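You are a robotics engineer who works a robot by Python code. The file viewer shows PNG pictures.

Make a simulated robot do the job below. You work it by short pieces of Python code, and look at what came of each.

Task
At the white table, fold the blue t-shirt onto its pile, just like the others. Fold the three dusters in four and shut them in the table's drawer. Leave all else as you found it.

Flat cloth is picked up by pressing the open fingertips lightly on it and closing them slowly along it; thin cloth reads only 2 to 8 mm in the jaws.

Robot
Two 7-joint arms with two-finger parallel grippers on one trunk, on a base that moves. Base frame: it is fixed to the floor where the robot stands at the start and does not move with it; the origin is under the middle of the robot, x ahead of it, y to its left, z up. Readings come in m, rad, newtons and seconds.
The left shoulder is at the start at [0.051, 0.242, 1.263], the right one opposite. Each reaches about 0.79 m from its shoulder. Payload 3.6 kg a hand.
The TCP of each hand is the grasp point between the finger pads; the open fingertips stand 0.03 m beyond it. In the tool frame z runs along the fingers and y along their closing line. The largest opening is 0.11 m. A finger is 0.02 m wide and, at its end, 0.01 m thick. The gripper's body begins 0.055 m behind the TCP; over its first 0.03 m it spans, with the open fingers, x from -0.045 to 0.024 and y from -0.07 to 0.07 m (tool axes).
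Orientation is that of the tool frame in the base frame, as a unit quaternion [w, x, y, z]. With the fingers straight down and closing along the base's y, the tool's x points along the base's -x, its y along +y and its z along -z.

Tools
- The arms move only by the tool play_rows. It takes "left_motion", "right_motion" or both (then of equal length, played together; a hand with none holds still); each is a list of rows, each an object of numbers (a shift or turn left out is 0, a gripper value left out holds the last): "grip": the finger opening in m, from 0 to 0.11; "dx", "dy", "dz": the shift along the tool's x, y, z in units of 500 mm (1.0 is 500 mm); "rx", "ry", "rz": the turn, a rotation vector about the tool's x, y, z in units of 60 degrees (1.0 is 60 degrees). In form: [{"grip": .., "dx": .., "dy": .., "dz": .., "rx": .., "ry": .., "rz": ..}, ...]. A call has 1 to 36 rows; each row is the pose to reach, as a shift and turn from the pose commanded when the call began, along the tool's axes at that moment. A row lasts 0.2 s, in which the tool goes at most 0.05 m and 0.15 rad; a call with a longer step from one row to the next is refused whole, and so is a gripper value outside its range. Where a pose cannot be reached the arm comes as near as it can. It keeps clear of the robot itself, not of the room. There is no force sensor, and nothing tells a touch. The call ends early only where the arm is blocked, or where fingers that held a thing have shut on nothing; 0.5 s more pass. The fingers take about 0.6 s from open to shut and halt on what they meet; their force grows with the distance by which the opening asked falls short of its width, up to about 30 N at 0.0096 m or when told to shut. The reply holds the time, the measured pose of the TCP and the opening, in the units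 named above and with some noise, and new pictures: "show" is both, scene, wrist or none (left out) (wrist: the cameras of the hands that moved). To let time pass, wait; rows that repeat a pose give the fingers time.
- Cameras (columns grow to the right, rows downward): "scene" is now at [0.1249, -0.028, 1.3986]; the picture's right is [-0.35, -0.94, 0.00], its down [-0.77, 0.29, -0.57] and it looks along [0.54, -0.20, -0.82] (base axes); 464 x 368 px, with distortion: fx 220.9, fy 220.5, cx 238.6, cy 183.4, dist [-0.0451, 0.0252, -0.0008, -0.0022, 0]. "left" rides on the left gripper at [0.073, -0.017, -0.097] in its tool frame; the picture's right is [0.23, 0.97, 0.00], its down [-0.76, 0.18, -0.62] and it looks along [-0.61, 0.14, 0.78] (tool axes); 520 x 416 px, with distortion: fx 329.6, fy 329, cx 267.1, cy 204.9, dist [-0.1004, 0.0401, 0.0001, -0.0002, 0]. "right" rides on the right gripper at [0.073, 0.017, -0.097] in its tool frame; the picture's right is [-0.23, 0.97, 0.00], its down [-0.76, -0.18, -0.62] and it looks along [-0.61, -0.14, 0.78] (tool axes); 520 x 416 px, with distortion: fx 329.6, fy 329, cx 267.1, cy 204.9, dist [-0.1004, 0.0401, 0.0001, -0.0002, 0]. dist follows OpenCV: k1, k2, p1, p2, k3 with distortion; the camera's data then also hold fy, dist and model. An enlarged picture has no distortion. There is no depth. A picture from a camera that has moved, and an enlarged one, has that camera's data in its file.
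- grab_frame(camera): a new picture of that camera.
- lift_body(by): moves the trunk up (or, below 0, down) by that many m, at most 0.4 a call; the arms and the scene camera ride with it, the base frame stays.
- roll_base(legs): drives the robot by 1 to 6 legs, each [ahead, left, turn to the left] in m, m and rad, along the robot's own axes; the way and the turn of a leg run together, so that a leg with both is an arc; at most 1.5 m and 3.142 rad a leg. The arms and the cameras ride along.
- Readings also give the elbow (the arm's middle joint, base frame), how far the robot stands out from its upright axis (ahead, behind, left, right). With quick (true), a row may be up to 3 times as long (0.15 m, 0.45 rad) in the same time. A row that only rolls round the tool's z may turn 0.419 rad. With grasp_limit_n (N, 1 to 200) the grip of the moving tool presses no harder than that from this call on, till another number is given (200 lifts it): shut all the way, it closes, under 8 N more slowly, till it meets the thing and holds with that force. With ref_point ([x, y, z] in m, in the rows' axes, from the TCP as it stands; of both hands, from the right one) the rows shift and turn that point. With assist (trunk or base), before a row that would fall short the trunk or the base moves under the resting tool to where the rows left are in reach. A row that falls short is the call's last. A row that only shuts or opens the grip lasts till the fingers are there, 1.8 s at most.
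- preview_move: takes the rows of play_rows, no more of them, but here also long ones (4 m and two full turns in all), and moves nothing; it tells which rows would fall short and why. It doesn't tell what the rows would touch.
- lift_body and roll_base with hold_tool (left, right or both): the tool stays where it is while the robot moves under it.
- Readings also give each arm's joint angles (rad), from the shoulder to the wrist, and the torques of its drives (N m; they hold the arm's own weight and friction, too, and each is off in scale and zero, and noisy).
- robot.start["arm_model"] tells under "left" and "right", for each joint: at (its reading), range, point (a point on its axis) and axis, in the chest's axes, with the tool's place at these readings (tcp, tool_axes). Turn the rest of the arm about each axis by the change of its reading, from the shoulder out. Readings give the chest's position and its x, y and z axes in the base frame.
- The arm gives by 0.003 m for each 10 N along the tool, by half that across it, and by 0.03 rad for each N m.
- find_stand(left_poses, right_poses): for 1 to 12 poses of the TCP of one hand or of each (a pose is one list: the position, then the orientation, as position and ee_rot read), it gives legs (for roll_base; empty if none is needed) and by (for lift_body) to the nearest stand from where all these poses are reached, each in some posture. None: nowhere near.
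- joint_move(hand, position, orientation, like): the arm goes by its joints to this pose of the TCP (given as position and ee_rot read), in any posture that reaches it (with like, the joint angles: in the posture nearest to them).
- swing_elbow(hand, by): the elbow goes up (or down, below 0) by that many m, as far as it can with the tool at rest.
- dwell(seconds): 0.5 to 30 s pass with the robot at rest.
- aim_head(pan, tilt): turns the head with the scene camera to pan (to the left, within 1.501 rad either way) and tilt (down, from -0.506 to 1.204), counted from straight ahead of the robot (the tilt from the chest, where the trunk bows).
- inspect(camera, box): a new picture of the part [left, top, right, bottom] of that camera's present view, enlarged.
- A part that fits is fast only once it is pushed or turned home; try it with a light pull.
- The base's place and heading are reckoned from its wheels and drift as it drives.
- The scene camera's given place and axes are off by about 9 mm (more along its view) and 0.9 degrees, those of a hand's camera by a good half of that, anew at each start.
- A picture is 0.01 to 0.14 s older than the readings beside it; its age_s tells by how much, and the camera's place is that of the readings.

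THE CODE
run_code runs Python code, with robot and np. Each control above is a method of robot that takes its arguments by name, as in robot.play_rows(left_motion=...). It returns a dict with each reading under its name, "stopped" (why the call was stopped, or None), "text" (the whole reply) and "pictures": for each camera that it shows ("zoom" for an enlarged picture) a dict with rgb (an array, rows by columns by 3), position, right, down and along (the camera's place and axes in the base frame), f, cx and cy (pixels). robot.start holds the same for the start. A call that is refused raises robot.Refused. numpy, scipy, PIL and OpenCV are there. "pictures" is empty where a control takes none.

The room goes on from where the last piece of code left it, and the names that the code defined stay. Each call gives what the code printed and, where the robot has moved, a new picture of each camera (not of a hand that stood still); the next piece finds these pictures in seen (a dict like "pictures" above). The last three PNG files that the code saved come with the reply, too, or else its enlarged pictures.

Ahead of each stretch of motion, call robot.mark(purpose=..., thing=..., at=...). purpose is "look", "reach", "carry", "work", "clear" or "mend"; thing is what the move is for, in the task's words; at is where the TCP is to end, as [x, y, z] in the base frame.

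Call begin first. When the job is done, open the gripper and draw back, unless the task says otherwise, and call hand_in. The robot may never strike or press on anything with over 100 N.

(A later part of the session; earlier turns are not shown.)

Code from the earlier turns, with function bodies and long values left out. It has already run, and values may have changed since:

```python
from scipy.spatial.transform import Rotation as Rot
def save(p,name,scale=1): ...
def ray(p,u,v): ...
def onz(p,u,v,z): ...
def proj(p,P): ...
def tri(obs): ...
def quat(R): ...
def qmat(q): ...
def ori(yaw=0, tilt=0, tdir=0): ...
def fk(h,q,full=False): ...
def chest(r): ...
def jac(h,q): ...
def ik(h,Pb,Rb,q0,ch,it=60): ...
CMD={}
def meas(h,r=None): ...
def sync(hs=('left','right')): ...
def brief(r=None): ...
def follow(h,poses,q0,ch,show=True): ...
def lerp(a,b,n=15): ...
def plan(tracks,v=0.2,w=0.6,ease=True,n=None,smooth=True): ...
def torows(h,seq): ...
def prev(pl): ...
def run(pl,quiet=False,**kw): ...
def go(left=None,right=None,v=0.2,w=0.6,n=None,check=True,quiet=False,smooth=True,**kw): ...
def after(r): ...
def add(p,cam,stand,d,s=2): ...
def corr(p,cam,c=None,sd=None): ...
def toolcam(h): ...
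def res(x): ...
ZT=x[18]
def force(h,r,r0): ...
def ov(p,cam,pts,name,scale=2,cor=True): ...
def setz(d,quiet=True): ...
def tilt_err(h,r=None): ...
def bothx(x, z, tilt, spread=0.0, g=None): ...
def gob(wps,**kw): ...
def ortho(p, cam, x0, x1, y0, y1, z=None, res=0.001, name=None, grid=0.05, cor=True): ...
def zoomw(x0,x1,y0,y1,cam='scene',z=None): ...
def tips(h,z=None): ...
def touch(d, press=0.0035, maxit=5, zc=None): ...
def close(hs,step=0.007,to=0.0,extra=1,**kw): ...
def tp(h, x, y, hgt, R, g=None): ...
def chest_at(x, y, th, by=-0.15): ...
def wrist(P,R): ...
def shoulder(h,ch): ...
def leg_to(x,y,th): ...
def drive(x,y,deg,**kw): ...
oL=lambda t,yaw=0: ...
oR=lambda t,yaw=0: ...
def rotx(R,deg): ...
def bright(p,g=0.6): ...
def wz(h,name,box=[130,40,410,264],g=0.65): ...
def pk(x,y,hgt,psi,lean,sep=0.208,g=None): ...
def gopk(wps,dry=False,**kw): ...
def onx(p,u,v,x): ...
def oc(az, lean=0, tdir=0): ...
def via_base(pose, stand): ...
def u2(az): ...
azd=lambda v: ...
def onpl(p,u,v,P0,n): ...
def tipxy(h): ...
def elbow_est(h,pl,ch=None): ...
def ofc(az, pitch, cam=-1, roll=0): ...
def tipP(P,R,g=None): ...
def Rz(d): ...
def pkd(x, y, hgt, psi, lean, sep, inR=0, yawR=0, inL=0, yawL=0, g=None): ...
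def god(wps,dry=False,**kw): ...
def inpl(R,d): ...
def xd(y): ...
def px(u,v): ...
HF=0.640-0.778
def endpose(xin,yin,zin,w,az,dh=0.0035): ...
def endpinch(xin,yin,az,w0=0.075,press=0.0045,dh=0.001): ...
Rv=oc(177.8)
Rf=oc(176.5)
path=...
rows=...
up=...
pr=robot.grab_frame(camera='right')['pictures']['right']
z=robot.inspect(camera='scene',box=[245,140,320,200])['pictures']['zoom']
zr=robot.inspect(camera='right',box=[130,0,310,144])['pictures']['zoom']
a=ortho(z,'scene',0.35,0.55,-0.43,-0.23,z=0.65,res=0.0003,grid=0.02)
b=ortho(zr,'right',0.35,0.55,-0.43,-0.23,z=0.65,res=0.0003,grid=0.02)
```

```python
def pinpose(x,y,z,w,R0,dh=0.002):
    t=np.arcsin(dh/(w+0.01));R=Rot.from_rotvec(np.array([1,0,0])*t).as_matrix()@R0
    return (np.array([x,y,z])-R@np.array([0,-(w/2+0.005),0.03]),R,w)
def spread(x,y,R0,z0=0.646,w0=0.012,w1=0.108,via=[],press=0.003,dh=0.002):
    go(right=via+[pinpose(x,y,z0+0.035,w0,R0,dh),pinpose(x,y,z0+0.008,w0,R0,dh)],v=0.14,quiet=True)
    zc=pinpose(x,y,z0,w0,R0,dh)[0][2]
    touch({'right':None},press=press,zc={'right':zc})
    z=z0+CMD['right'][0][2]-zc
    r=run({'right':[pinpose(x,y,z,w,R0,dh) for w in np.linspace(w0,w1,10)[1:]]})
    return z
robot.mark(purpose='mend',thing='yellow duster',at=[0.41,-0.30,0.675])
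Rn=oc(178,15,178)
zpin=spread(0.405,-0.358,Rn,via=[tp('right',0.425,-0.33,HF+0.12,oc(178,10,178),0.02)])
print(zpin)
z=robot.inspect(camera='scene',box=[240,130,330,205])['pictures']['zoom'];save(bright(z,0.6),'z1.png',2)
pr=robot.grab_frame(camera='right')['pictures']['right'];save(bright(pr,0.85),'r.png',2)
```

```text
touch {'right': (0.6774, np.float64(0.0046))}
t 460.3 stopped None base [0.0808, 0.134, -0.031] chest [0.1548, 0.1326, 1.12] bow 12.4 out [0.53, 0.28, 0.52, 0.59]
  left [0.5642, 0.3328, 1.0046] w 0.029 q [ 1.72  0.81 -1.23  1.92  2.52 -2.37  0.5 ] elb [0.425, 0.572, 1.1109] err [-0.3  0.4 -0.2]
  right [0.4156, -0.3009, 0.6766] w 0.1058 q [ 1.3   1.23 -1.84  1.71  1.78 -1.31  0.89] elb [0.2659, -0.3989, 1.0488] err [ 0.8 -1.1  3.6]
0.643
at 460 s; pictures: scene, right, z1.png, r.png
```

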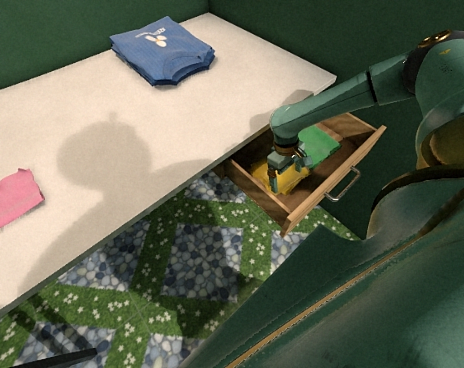

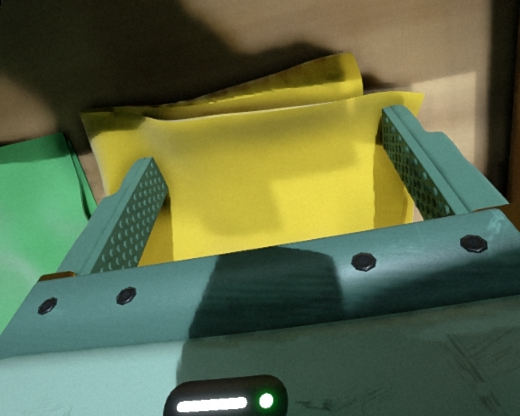

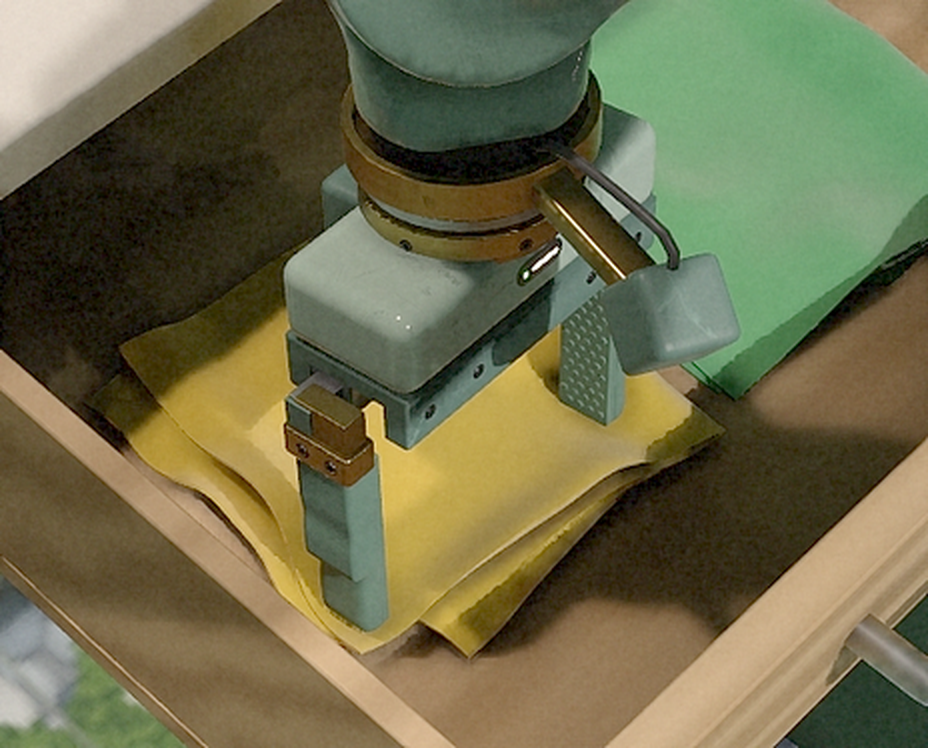

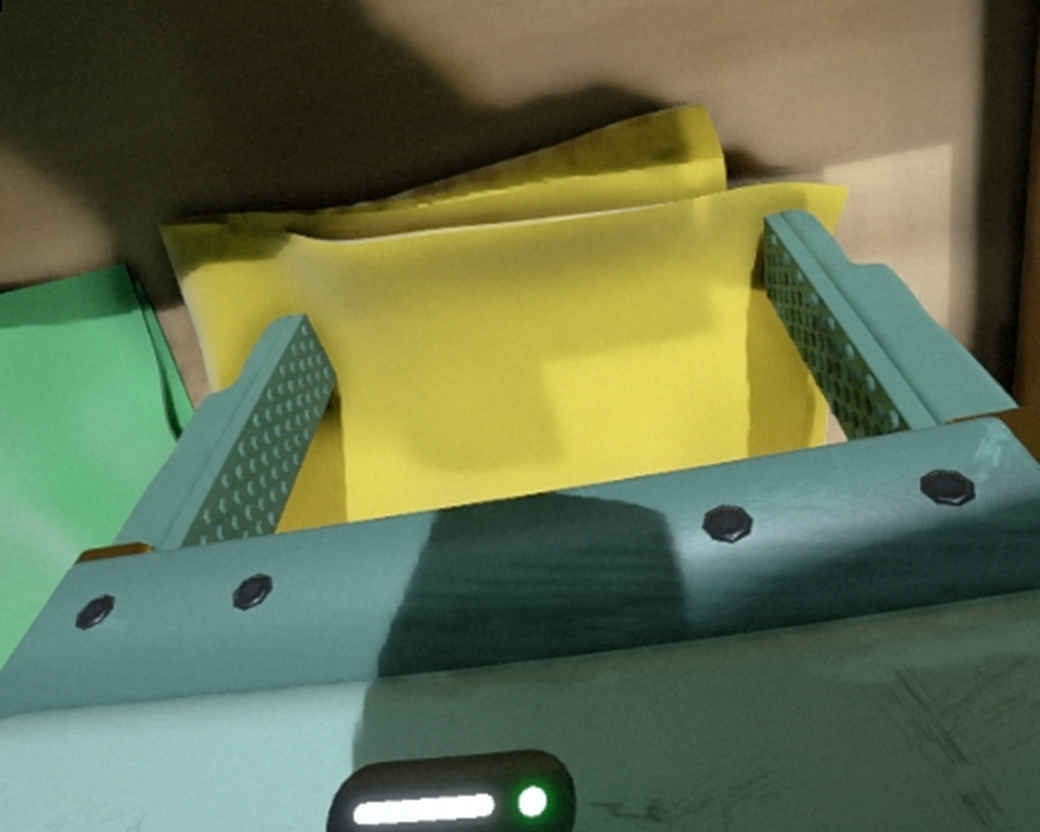

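```python
P,R=CMD['right'];tipc=P+R[:,2]*0.03
r=go(right=[(P+[0.002,0,0.03],R,0.10),tp('right',0.44,-0.30,HF+0.13,oc(178,3,178),0.06),tp('right',0.45,-0.29,HF+0.20,oc(178),0.05)],v=0.14)
z=robot.inspect(camera='scene',box=[240,135,325,205])['pictures']['zoom'];save(bright(z,0.6),'z1.png',2)
zr=robot.grab_frame(camera='right')['pictures']['right'];zr=robot.inspect(camera='right',box=[110,0,350,192])['pictures']['zoom'];save(bright(zr,0.75),'z2.png',2)
a=ortho(z,'scene',0.34,0.55,-0.43,-0.21,z=0.647,res=0.00035,grid=0.02);b=ortho(zr,'right',0.34,0.55,-0.43,-0.21,z=0.647,res=0.00035,grid=0.02)
save(np.hstack([a,b]),'o.png')
```

```text
t 462.7 stopped None base [0.0808, 0.134, -0.031] chest [0.1551, 0.1322, 1.1199] bow 12.4 out [0.54, 0.28, 0.52, 0.62]
  left [0.5645, 0.3324, 1.0046] w 0.029 q [ 1.72  0.81 -1.23  1.92  2.52 -2.37  0.5 ] elb [0.425, 0.572, 1.1109] err [ 0.   0.  -0.2]
  right [0.4495, -0.2896, 0.8702] w 0.0513 q [ 1.59  1.53 -1.56  2.14  1.98 -1.7   1.13] elb [0.1951, -0.422, 1.108] err [-0.5  0.4  0.2]
at 463 s; pictures: scene, right, z1.png, z2.png, o.png
```

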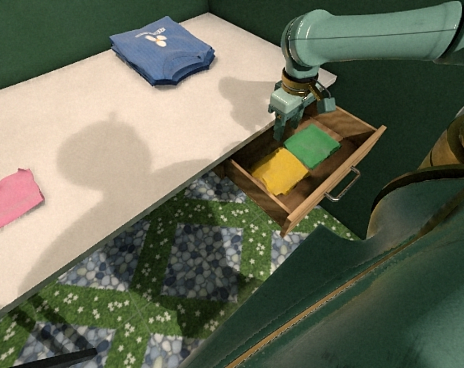

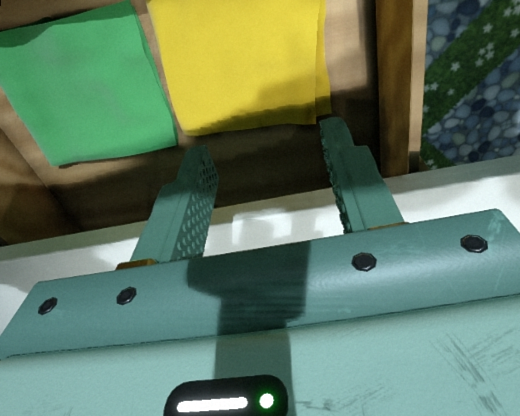

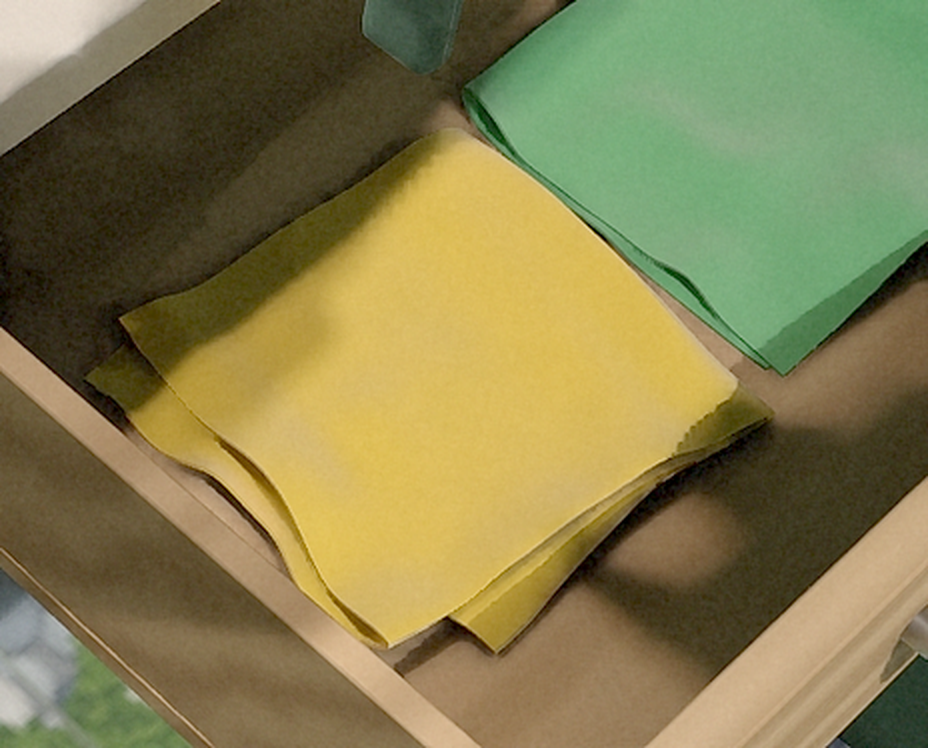

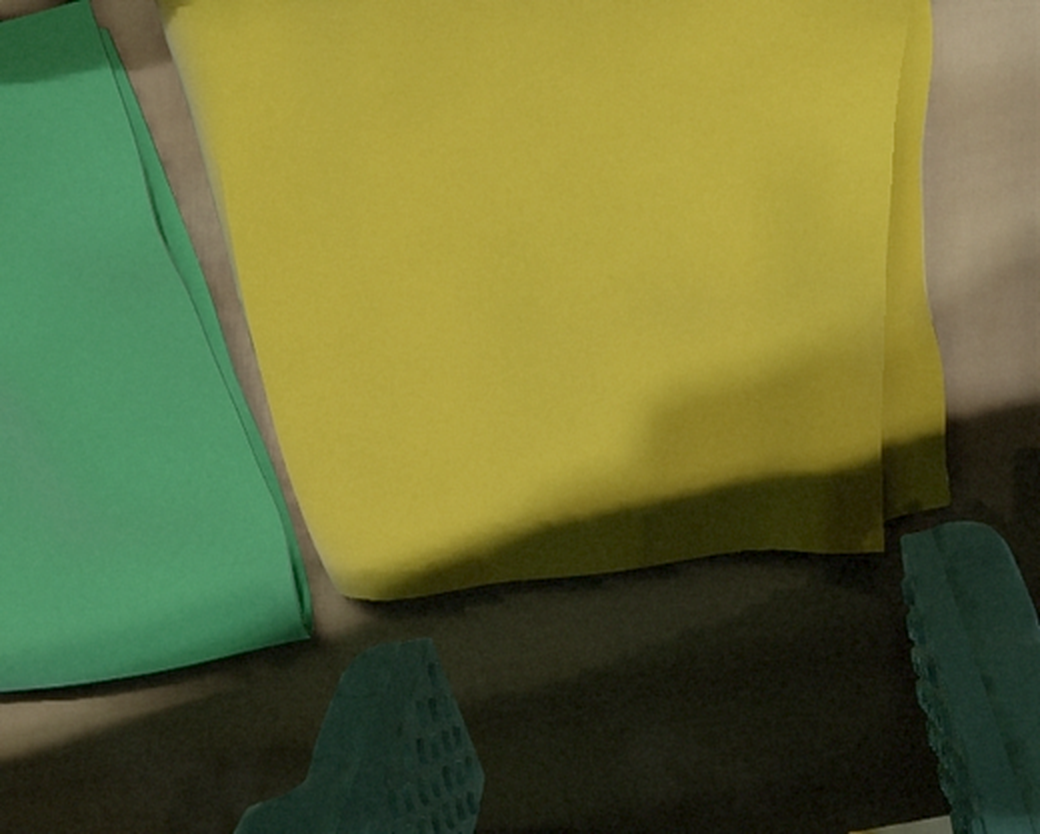

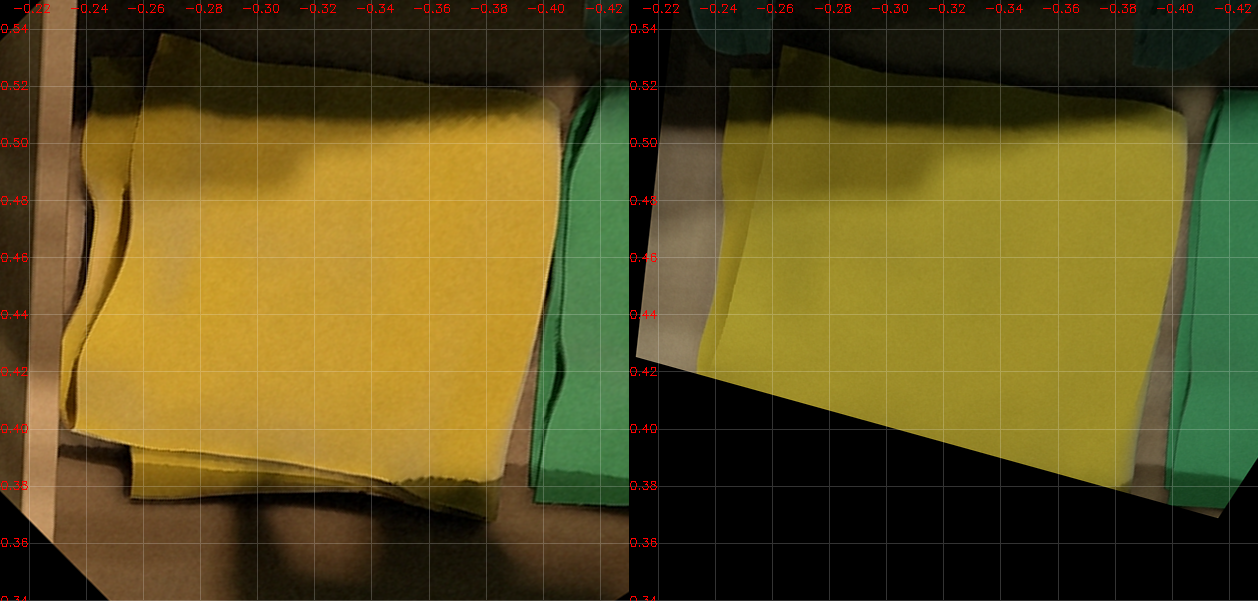

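```python
robot.mark(purpose='look',thing='pink duster',at=[0.45,-0.29,0.87])
r=after(robot.aim_head(pan=0.2,tilt=0.85));ps=r['pictures']['scene'];save(bright(ps,0.8),'s.png',2)
pl_=robot.grab_frame(camera='left')['pictures']['left'];save(bright(pl_,0.85),'l.png',2)
```

```text
t 464.3 stopped None base [0.0808, 0.134, -0.031] chest [0.1553, 0.1322, 1.1199] bow 12.4 out [0.54, 0.28, 0.52, 0.62]
  left [0.5647, 0.3325, 1.0045] w 0.029 q [ 1.72  0.81 -1.23  1.92  2.52 -2.37  0.5 ] elb [0.425, 0.572, 1.1109] err [0. 0. 0.]
  right [0.4496, -0.2894, 0.8697] w 0.0513 q [ 1.59  1.53 -1.56  2.14  1.98 -1.7   1.13] elb [0.196, -0.422, 1.108] err [0. 0. 0.]
at 464 s; pictures: scene, s.png, l.png
```

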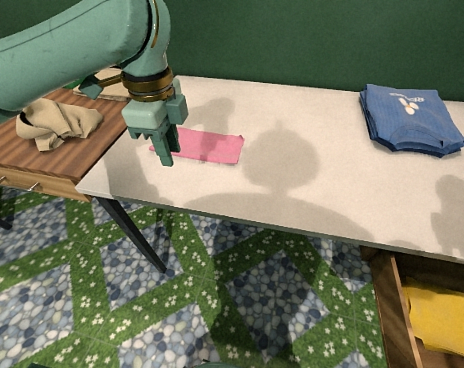

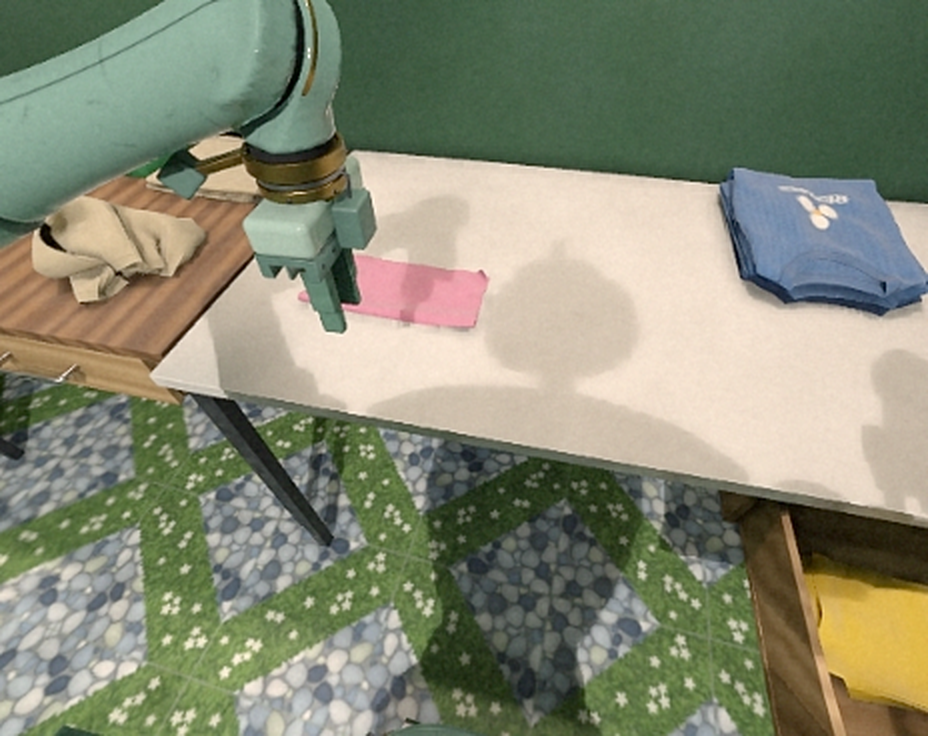

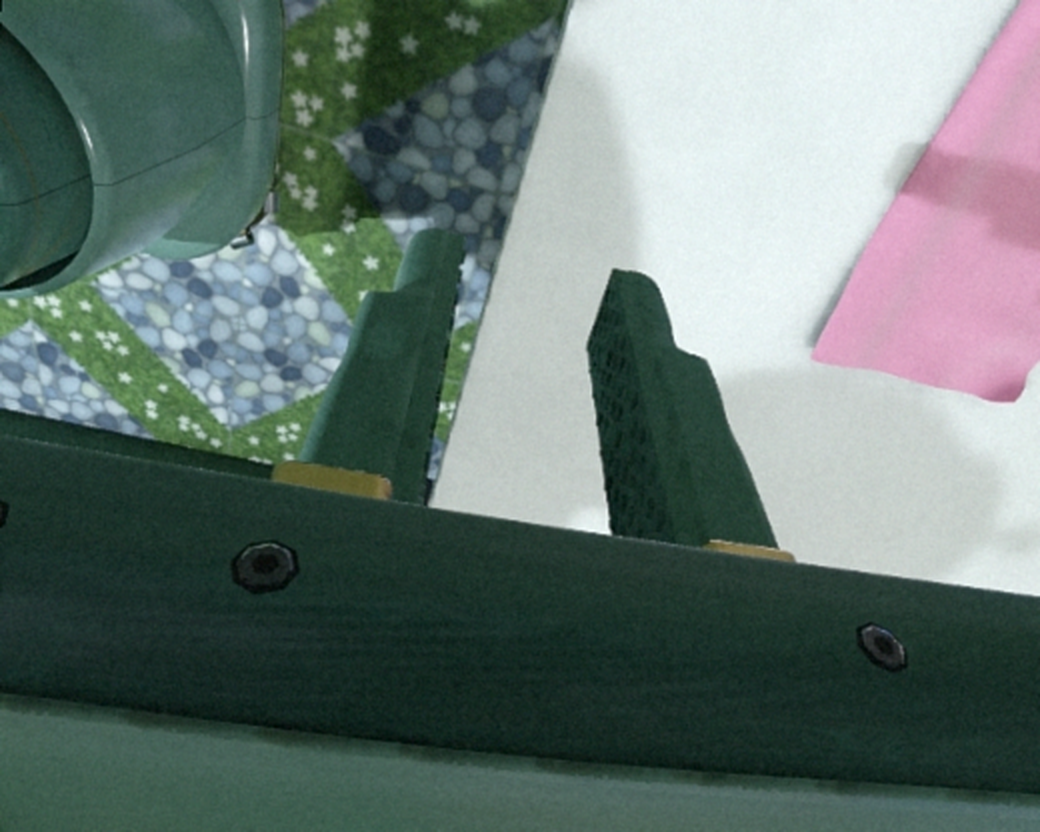

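```python
qs=corr(ps,'scene')
print('leg foot',onz(qs,*px(330,543),0),'pink',[np.round(onz(qs,*px(*a),ZT+0.003)[:2],3) for a in [(475,326),(489,276),(299,297)]])
robot.mark(purpose='reach',thing='pink duster',at=[0.825,0.39,0.805])
r=drive(0.265,0.39,-2)
ps=r['pictures']['scene'];save(bright(ps,0.8),'s.png',2)
z=robot.inspect(camera='scene',box=[150,110,370,290])['pictures']['zoom'];save(bright(z,0.8),'z1.png',2)
ortho(z,'scene',0.69,0.97,0.19,0.60,z=ZT+0.004,res=0.0005,name='o.png');
```

```text
leg foot [0.6227 0.6429 0.    ] pink [array([0.762, 0.239]), array([0.89 , 0.237]), array([0.784, 0.543])]
t 467.4 stopped None base [0.2642, 0.3911, -0.041] chest [0.3396, 0.3879, 1.1198] bow 12.4 out [0.54, 0.31, 0.52, 0.62]
  left [0.75, 0.5864, 1.0044] w 0.029 q [ 1.72  0.81 -1.23  1.92  2.52 -2.37  0.5 ] elb [0.6111, 0.8259, 1.1108] err [0. 0. 0.]
  right [0.6321, -0.0354, 0.8695] w 0.0513 q [ 1.58  1.53 -1.56  2.14  1.98 -1.7   1.13] elb [0.3779, -0.166, 1.108] err [0. 0. 0.]
at 467 s; pictures: scene, right, left, s.png, z1.png, o.png
```

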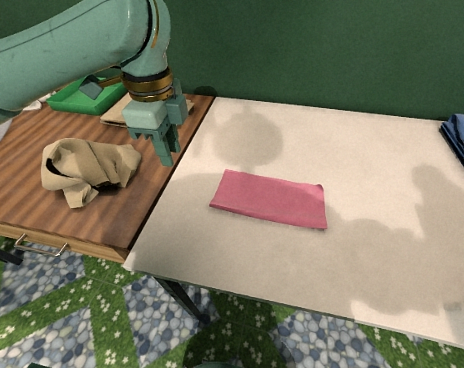

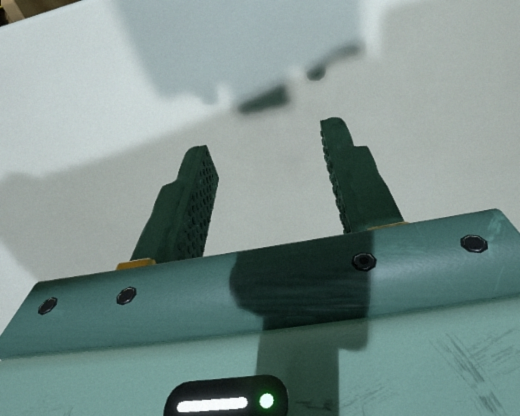

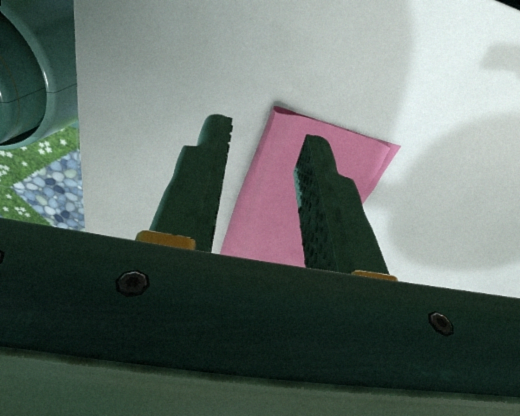

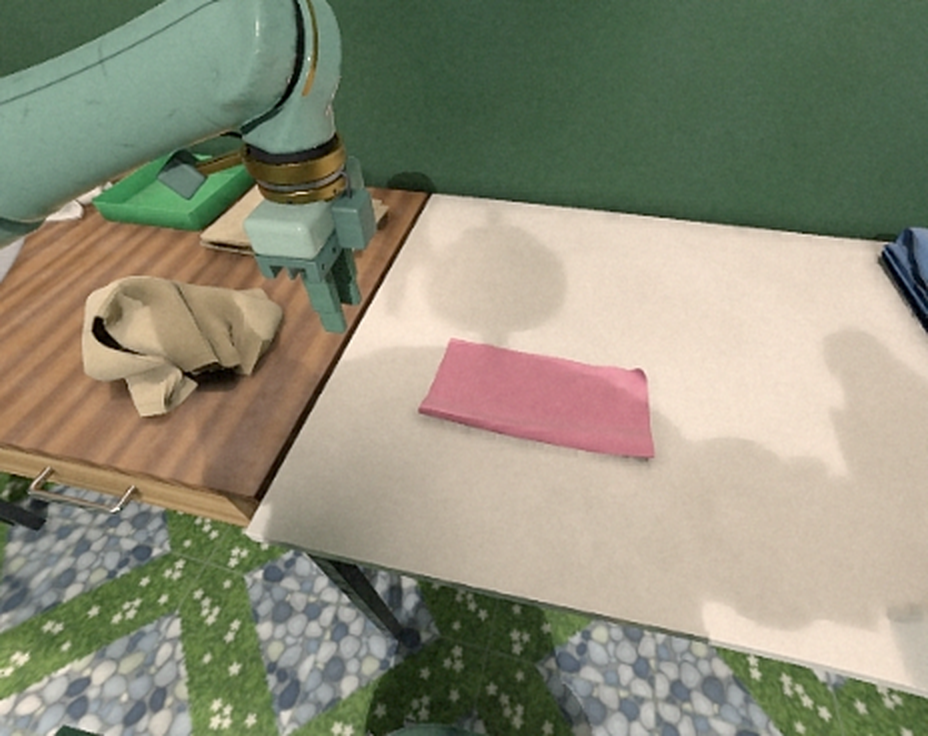

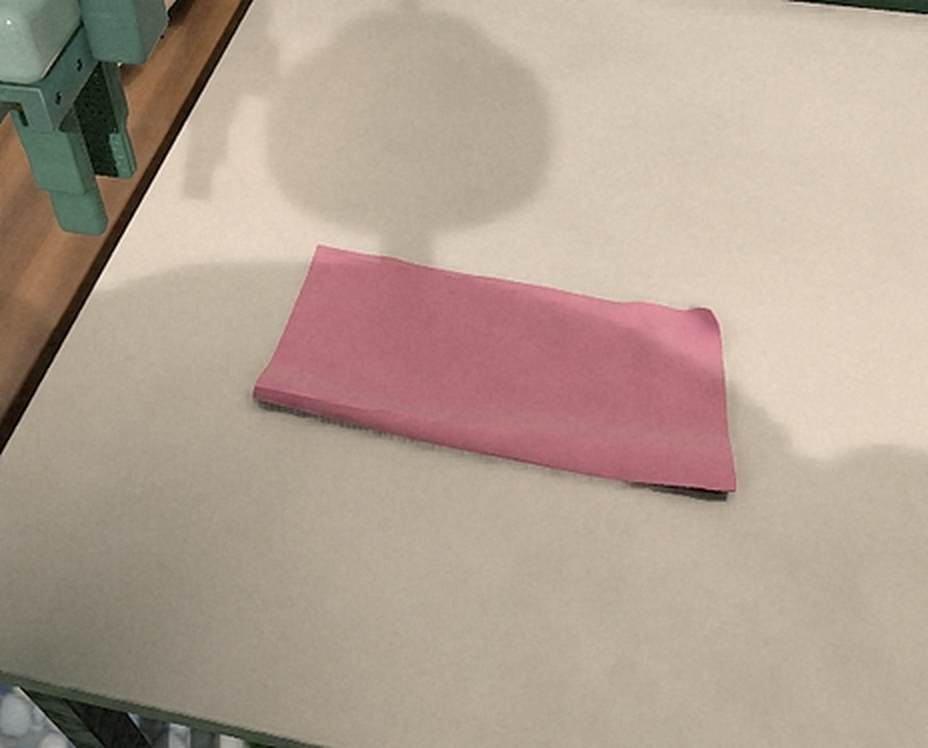

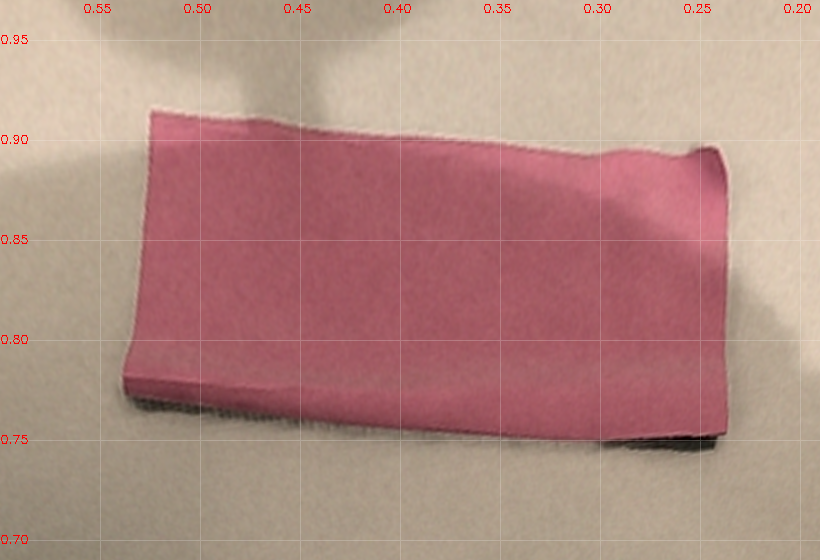

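```python
Rp=oc(176)
r=go(right=[tp('right',0.73,0.17,0.10,Rp,0.06),tp('right',0.805,0.365,0.10,Rp,0.065)],v=0.22)
pr=robot.grab_frame(camera='right')['pictures']['right'];save(bright(pr,0.85),'r.png',2)
ortho(pr,'right',0.69,0.97,0.19,0.60,z=ZT+0.004,res=0.0005,name='o.png');
zp0=robot.inspect(camera='scene',box=[190,140,350,250])['pictures']['zoom'];save(bright(zp0,0.8),'z1.png',2)
lp0=robot.grab_frame(camera='left')['pictures']['left']
```

```text
t 470.6 stopped None base [0.2642, 0.3911, -0.041] chest [0.3396, 0.3879, 1.1198] bow 12.4 out [0.6, 0.31, 0.52, 0.32]
  left [0.75, 0.5863, 1.0045] w 0.029 q [ 1.72  0.81 -1.23  1.92  2.52 -2.37  0.5 ] elb [0.6111, 0.8259, 1.1108] err [ 0.  -0.1  0.1]
  right [0.8056, 0.3653, 0.9082] w 0.0643 q [ 1.76  0.15 -1.59  1.34  2.14 -1.87  1.82] elb [0.6599, 0.1149, 1.107] err [0.6 0.3 0.2]
at 471 s; pictures: scene, right, r.png, o.png, z1.png
```

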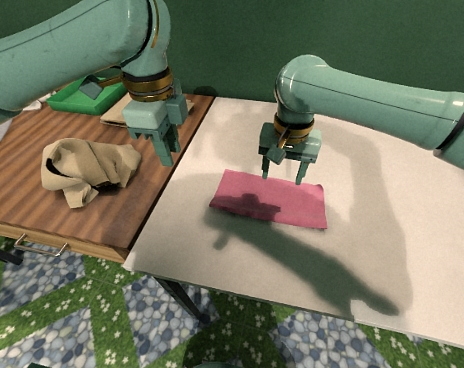

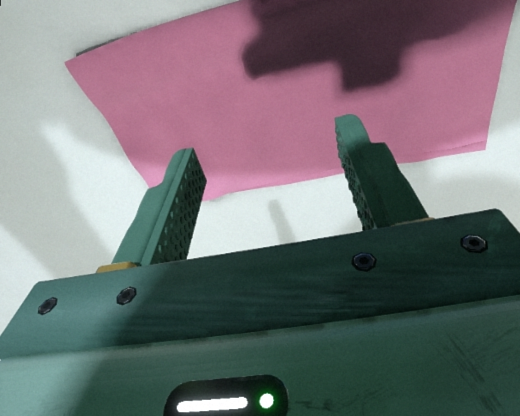

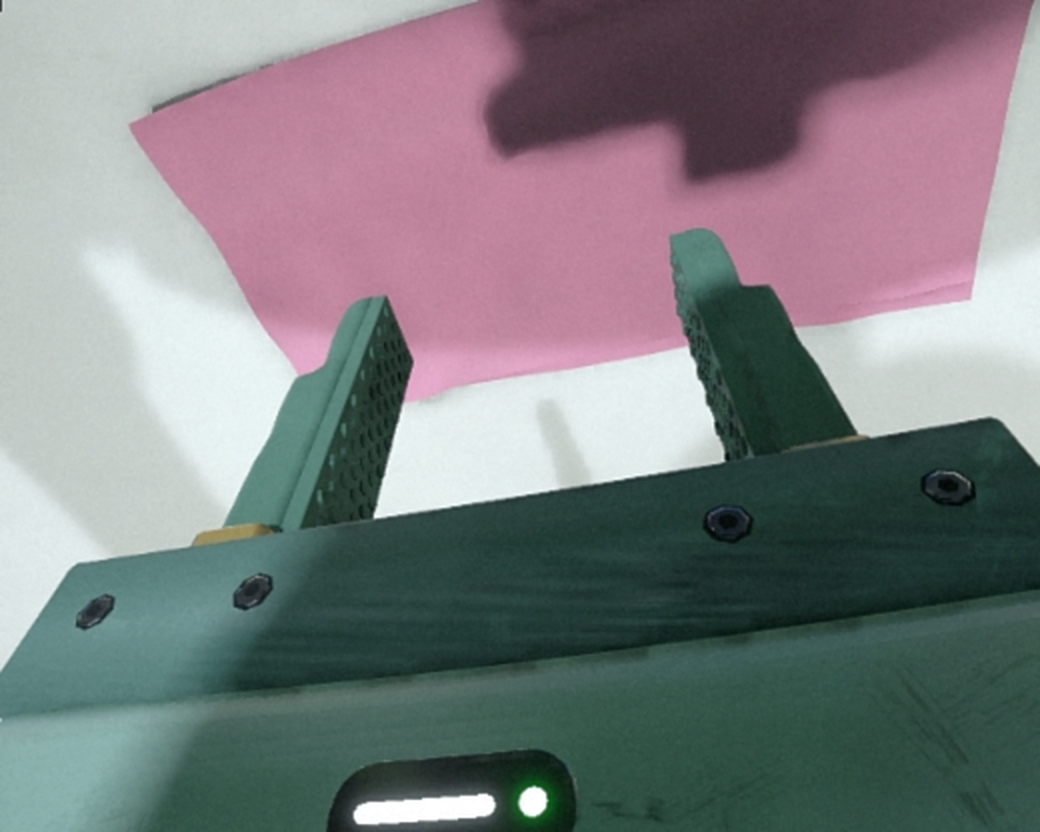

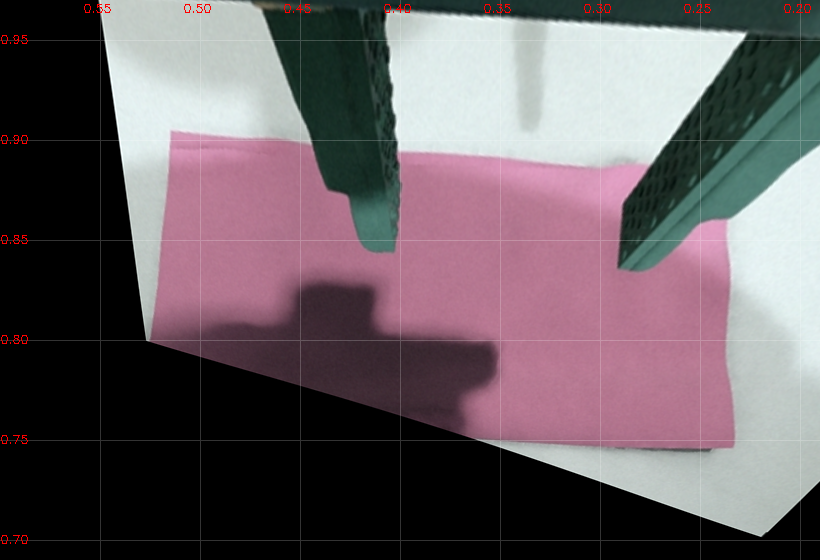

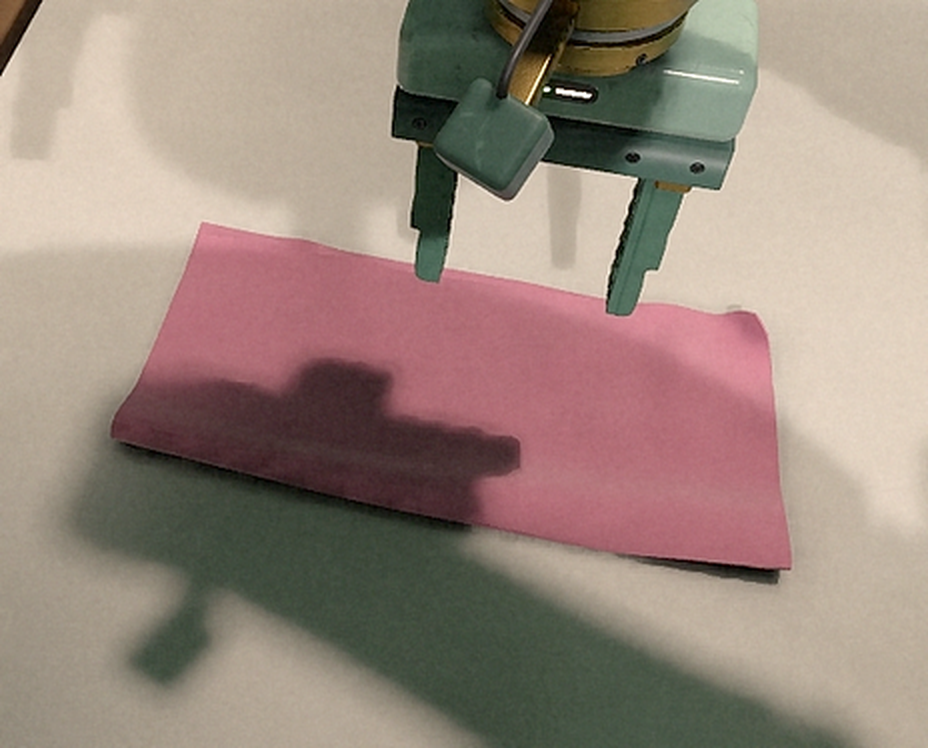

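```python
g=(0.818,0.380);Rp=oc(176.3)
robot.mark(purpose='reach',thing='pink duster',at=[g[0],g[1],0.805])
go(right=[tp('right',*g,0.012,Rp,0.07)],v=0.12,quiet=True)
r=touch({'right':None},press=0.0032,zc={'right':0.8068})
zp0=robot.inspect(camera='scene',box=[190,140,350,250])['pictures']['zoom']
r=close(['right'],step=0.007,to=0.035,extra=0)
zp1=robot.inspect(camera='scene',box=[190,140,350,250])['pictures']['zoom'];save(bright(zp1,0.8),'z1.png',2)
a=ortho(zp0,'scene',0.72,0.94,0.20,0.57,z=ZT+0.004,res=0.0004,grid=0.02);b=ortho(zp1,'scene',0.72,0.94,0.20,0.57,z=ZT+0.004,res=0.0004,grid=0.02)
save(np.vstack([a,b]),'o.png')
zl=robot.inspect(camera='left',box=[220,70,420,230])['pictures']['zoom'];save(bright(zl,0.7),'z2.png',1.6)
```

```text
touch {'right': (0.8071, np.float64(0.0035))}
t 480.9 stopped None base [0.2642, 0.3911, -0.041] chest [0.3386, 0.3878, 1.12] bow 12.3 out [0.61, 0.31, 0.52, 0.3]
  left [0.7492, 0.5864, 1.0047] w 0.029 q [ 1.72  0.81 -1.23  1.92  2.52 -2.37  0.5 ] elb [0.6111, 0.8259, 1.1108] err [-0.8  0.   0.3]
  right [0.8185, 0.3803, 0.8071] w 0.033 q [ 1.56  0.05 -1.61  1.13  1.91 -1.71  1.64] elb [0.6541, 0.1471, 1.0438] err [0.5 0.3 3.5]
at 481 s; pictures: scene, right, z1.png, o.png, z2.png
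```

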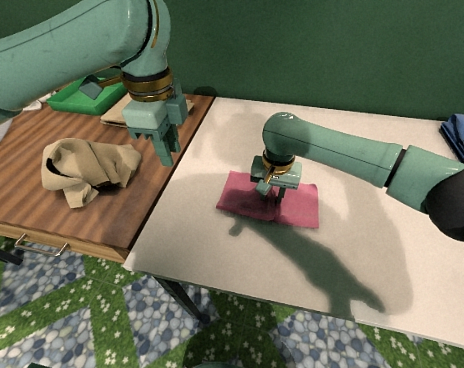

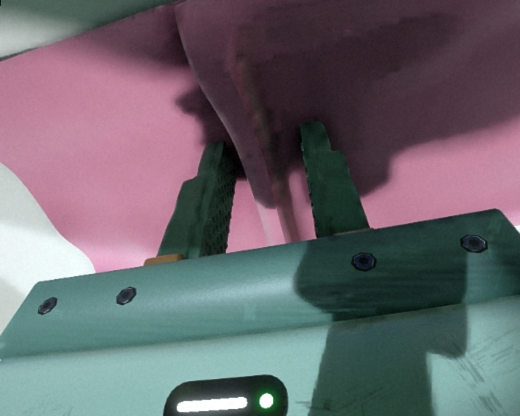

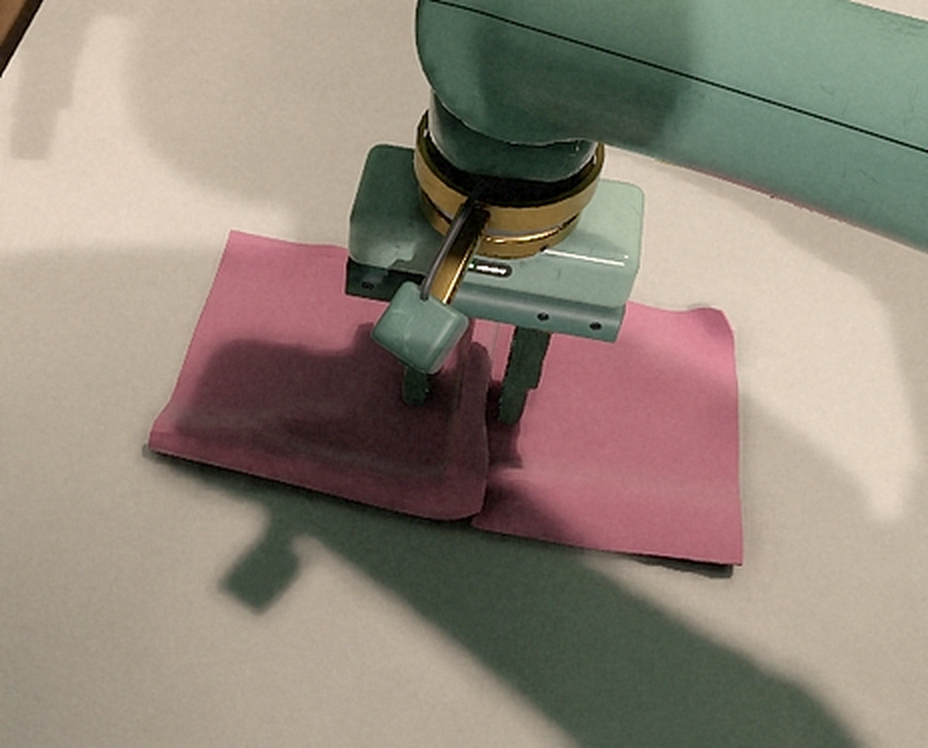

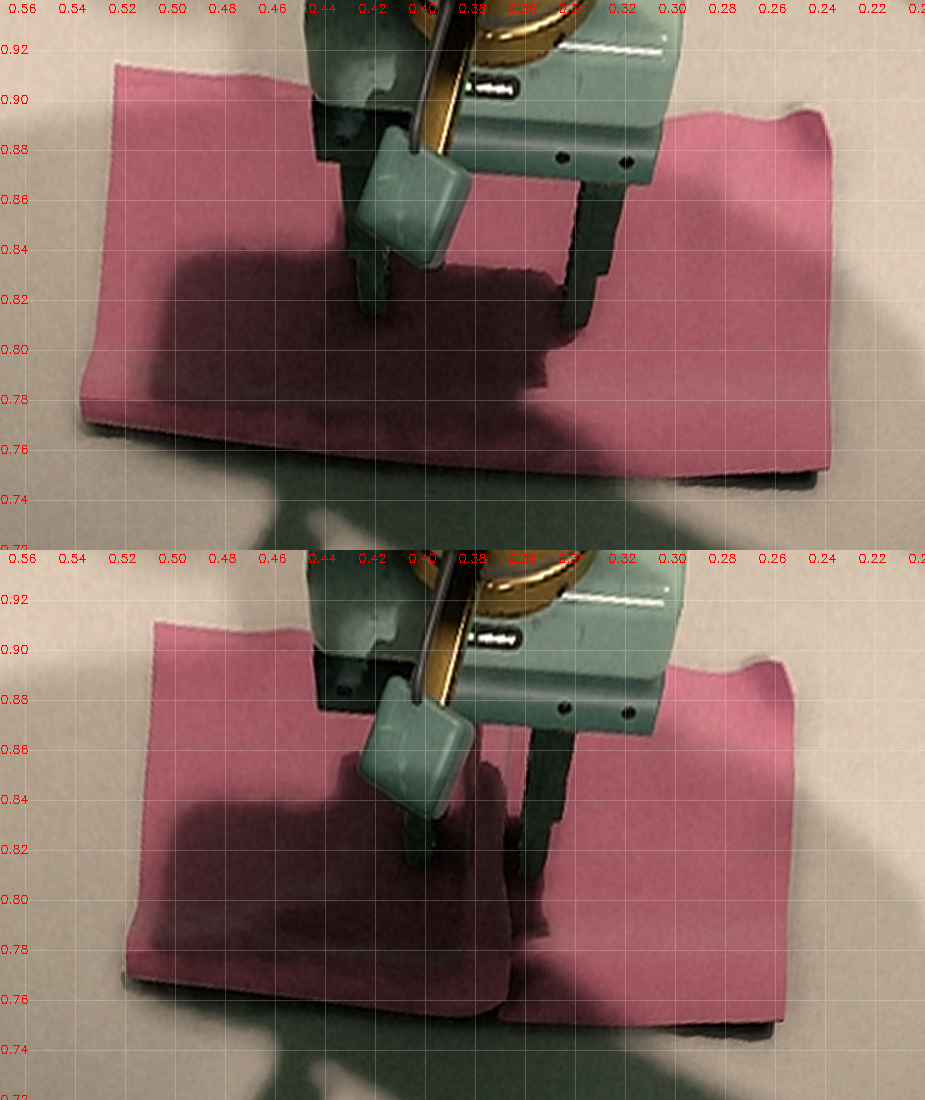

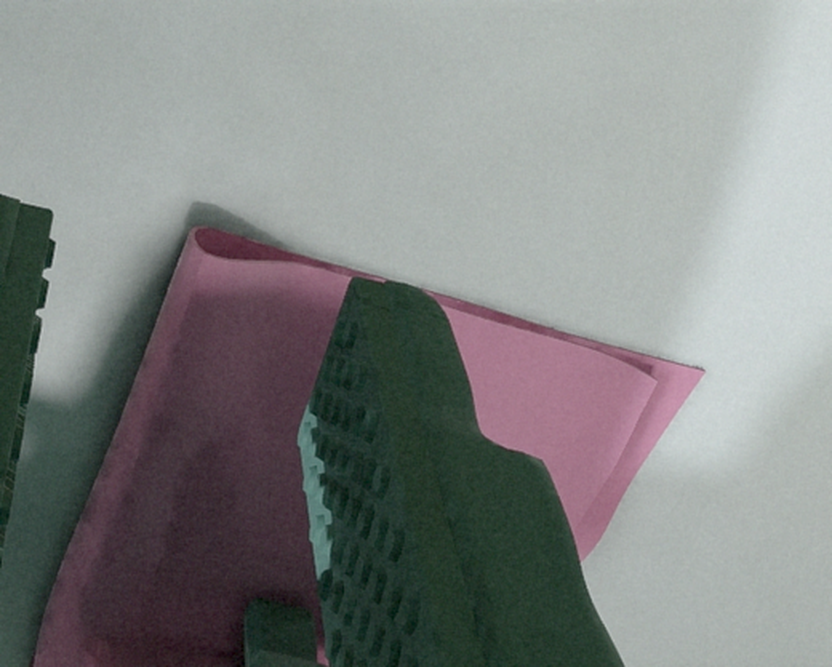

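```python
r=close(['right'],step=0.007)
robot.mark(purpose='work',thing='pink duster',at=[g[0],g[1],0.99])
r=go(right=[tp('right',*g,0.04,Rp,0)],v=0.08)
zp1=robot.inspect(camera='scene',box=[190,140,350,250])['pictures']['zoom'];save(bright(zp1,0.7),'z1.png',2)
pr=robot.grab_frame(camera='right')['pictures']['right'];save(bright(pr,0.75),'r.png',2)
zl=robot.inspect(camera='left',box=[200,70,440,262])['pictures']['zoom'];save(bright(zl,0.7),'z2.png',1.6)
```

```text
t 487.9 stopped None base [0.2642, 0.3911, -0.041] chest [0.3389, 0.3878, 1.12] bow 12.4 out [0.61, 0.31, 0.52, 0.3]
  left [0.7495, 0.5864, 1.0046] w 0.029 q [ 1.72  0.81 -1.23  1.92  2.52 -2.37  0.5 ] elb [0.6111, 0.8259, 1.1108] err [-0.5  0.   0.2]
  right [0.8189, 0.3793, 0.8071] w 0.0035 q [ 1.56  0.05 -1.61  1.13  1.91 -1.71  1.65] elb [0.654, 0.145, 1.0439] err [ 0.9 -0.7  3.5]
t 489.2 stopped None base [0.2642, 0.3911, -0.041] chest [0.3395, 0.3879, 1.1196] bow 12.4 out [0.61, 0.31, 0.52, 0.3]
  left [0.7499, 0.5865, 1.0042] w 0.029 q [ 1.72  0.81 -1.23  1.92  2.52 -2.37  0.5 ] elb [0.6111, 0.8259, 1.1108] err [-0.1  0.1 -0.2]
  right [0.8188, 0.3799, 0.8481] w 0.0034 q [ 1.64  0.07 -1.6   1.19  2.   -1.78  1.71] elb [0.6579, 0.14, 1.0679] err [ 0.8 -0.1  0.1]
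at 489 s; pictures: scene, right, z1.png, r.png, z2.png
```

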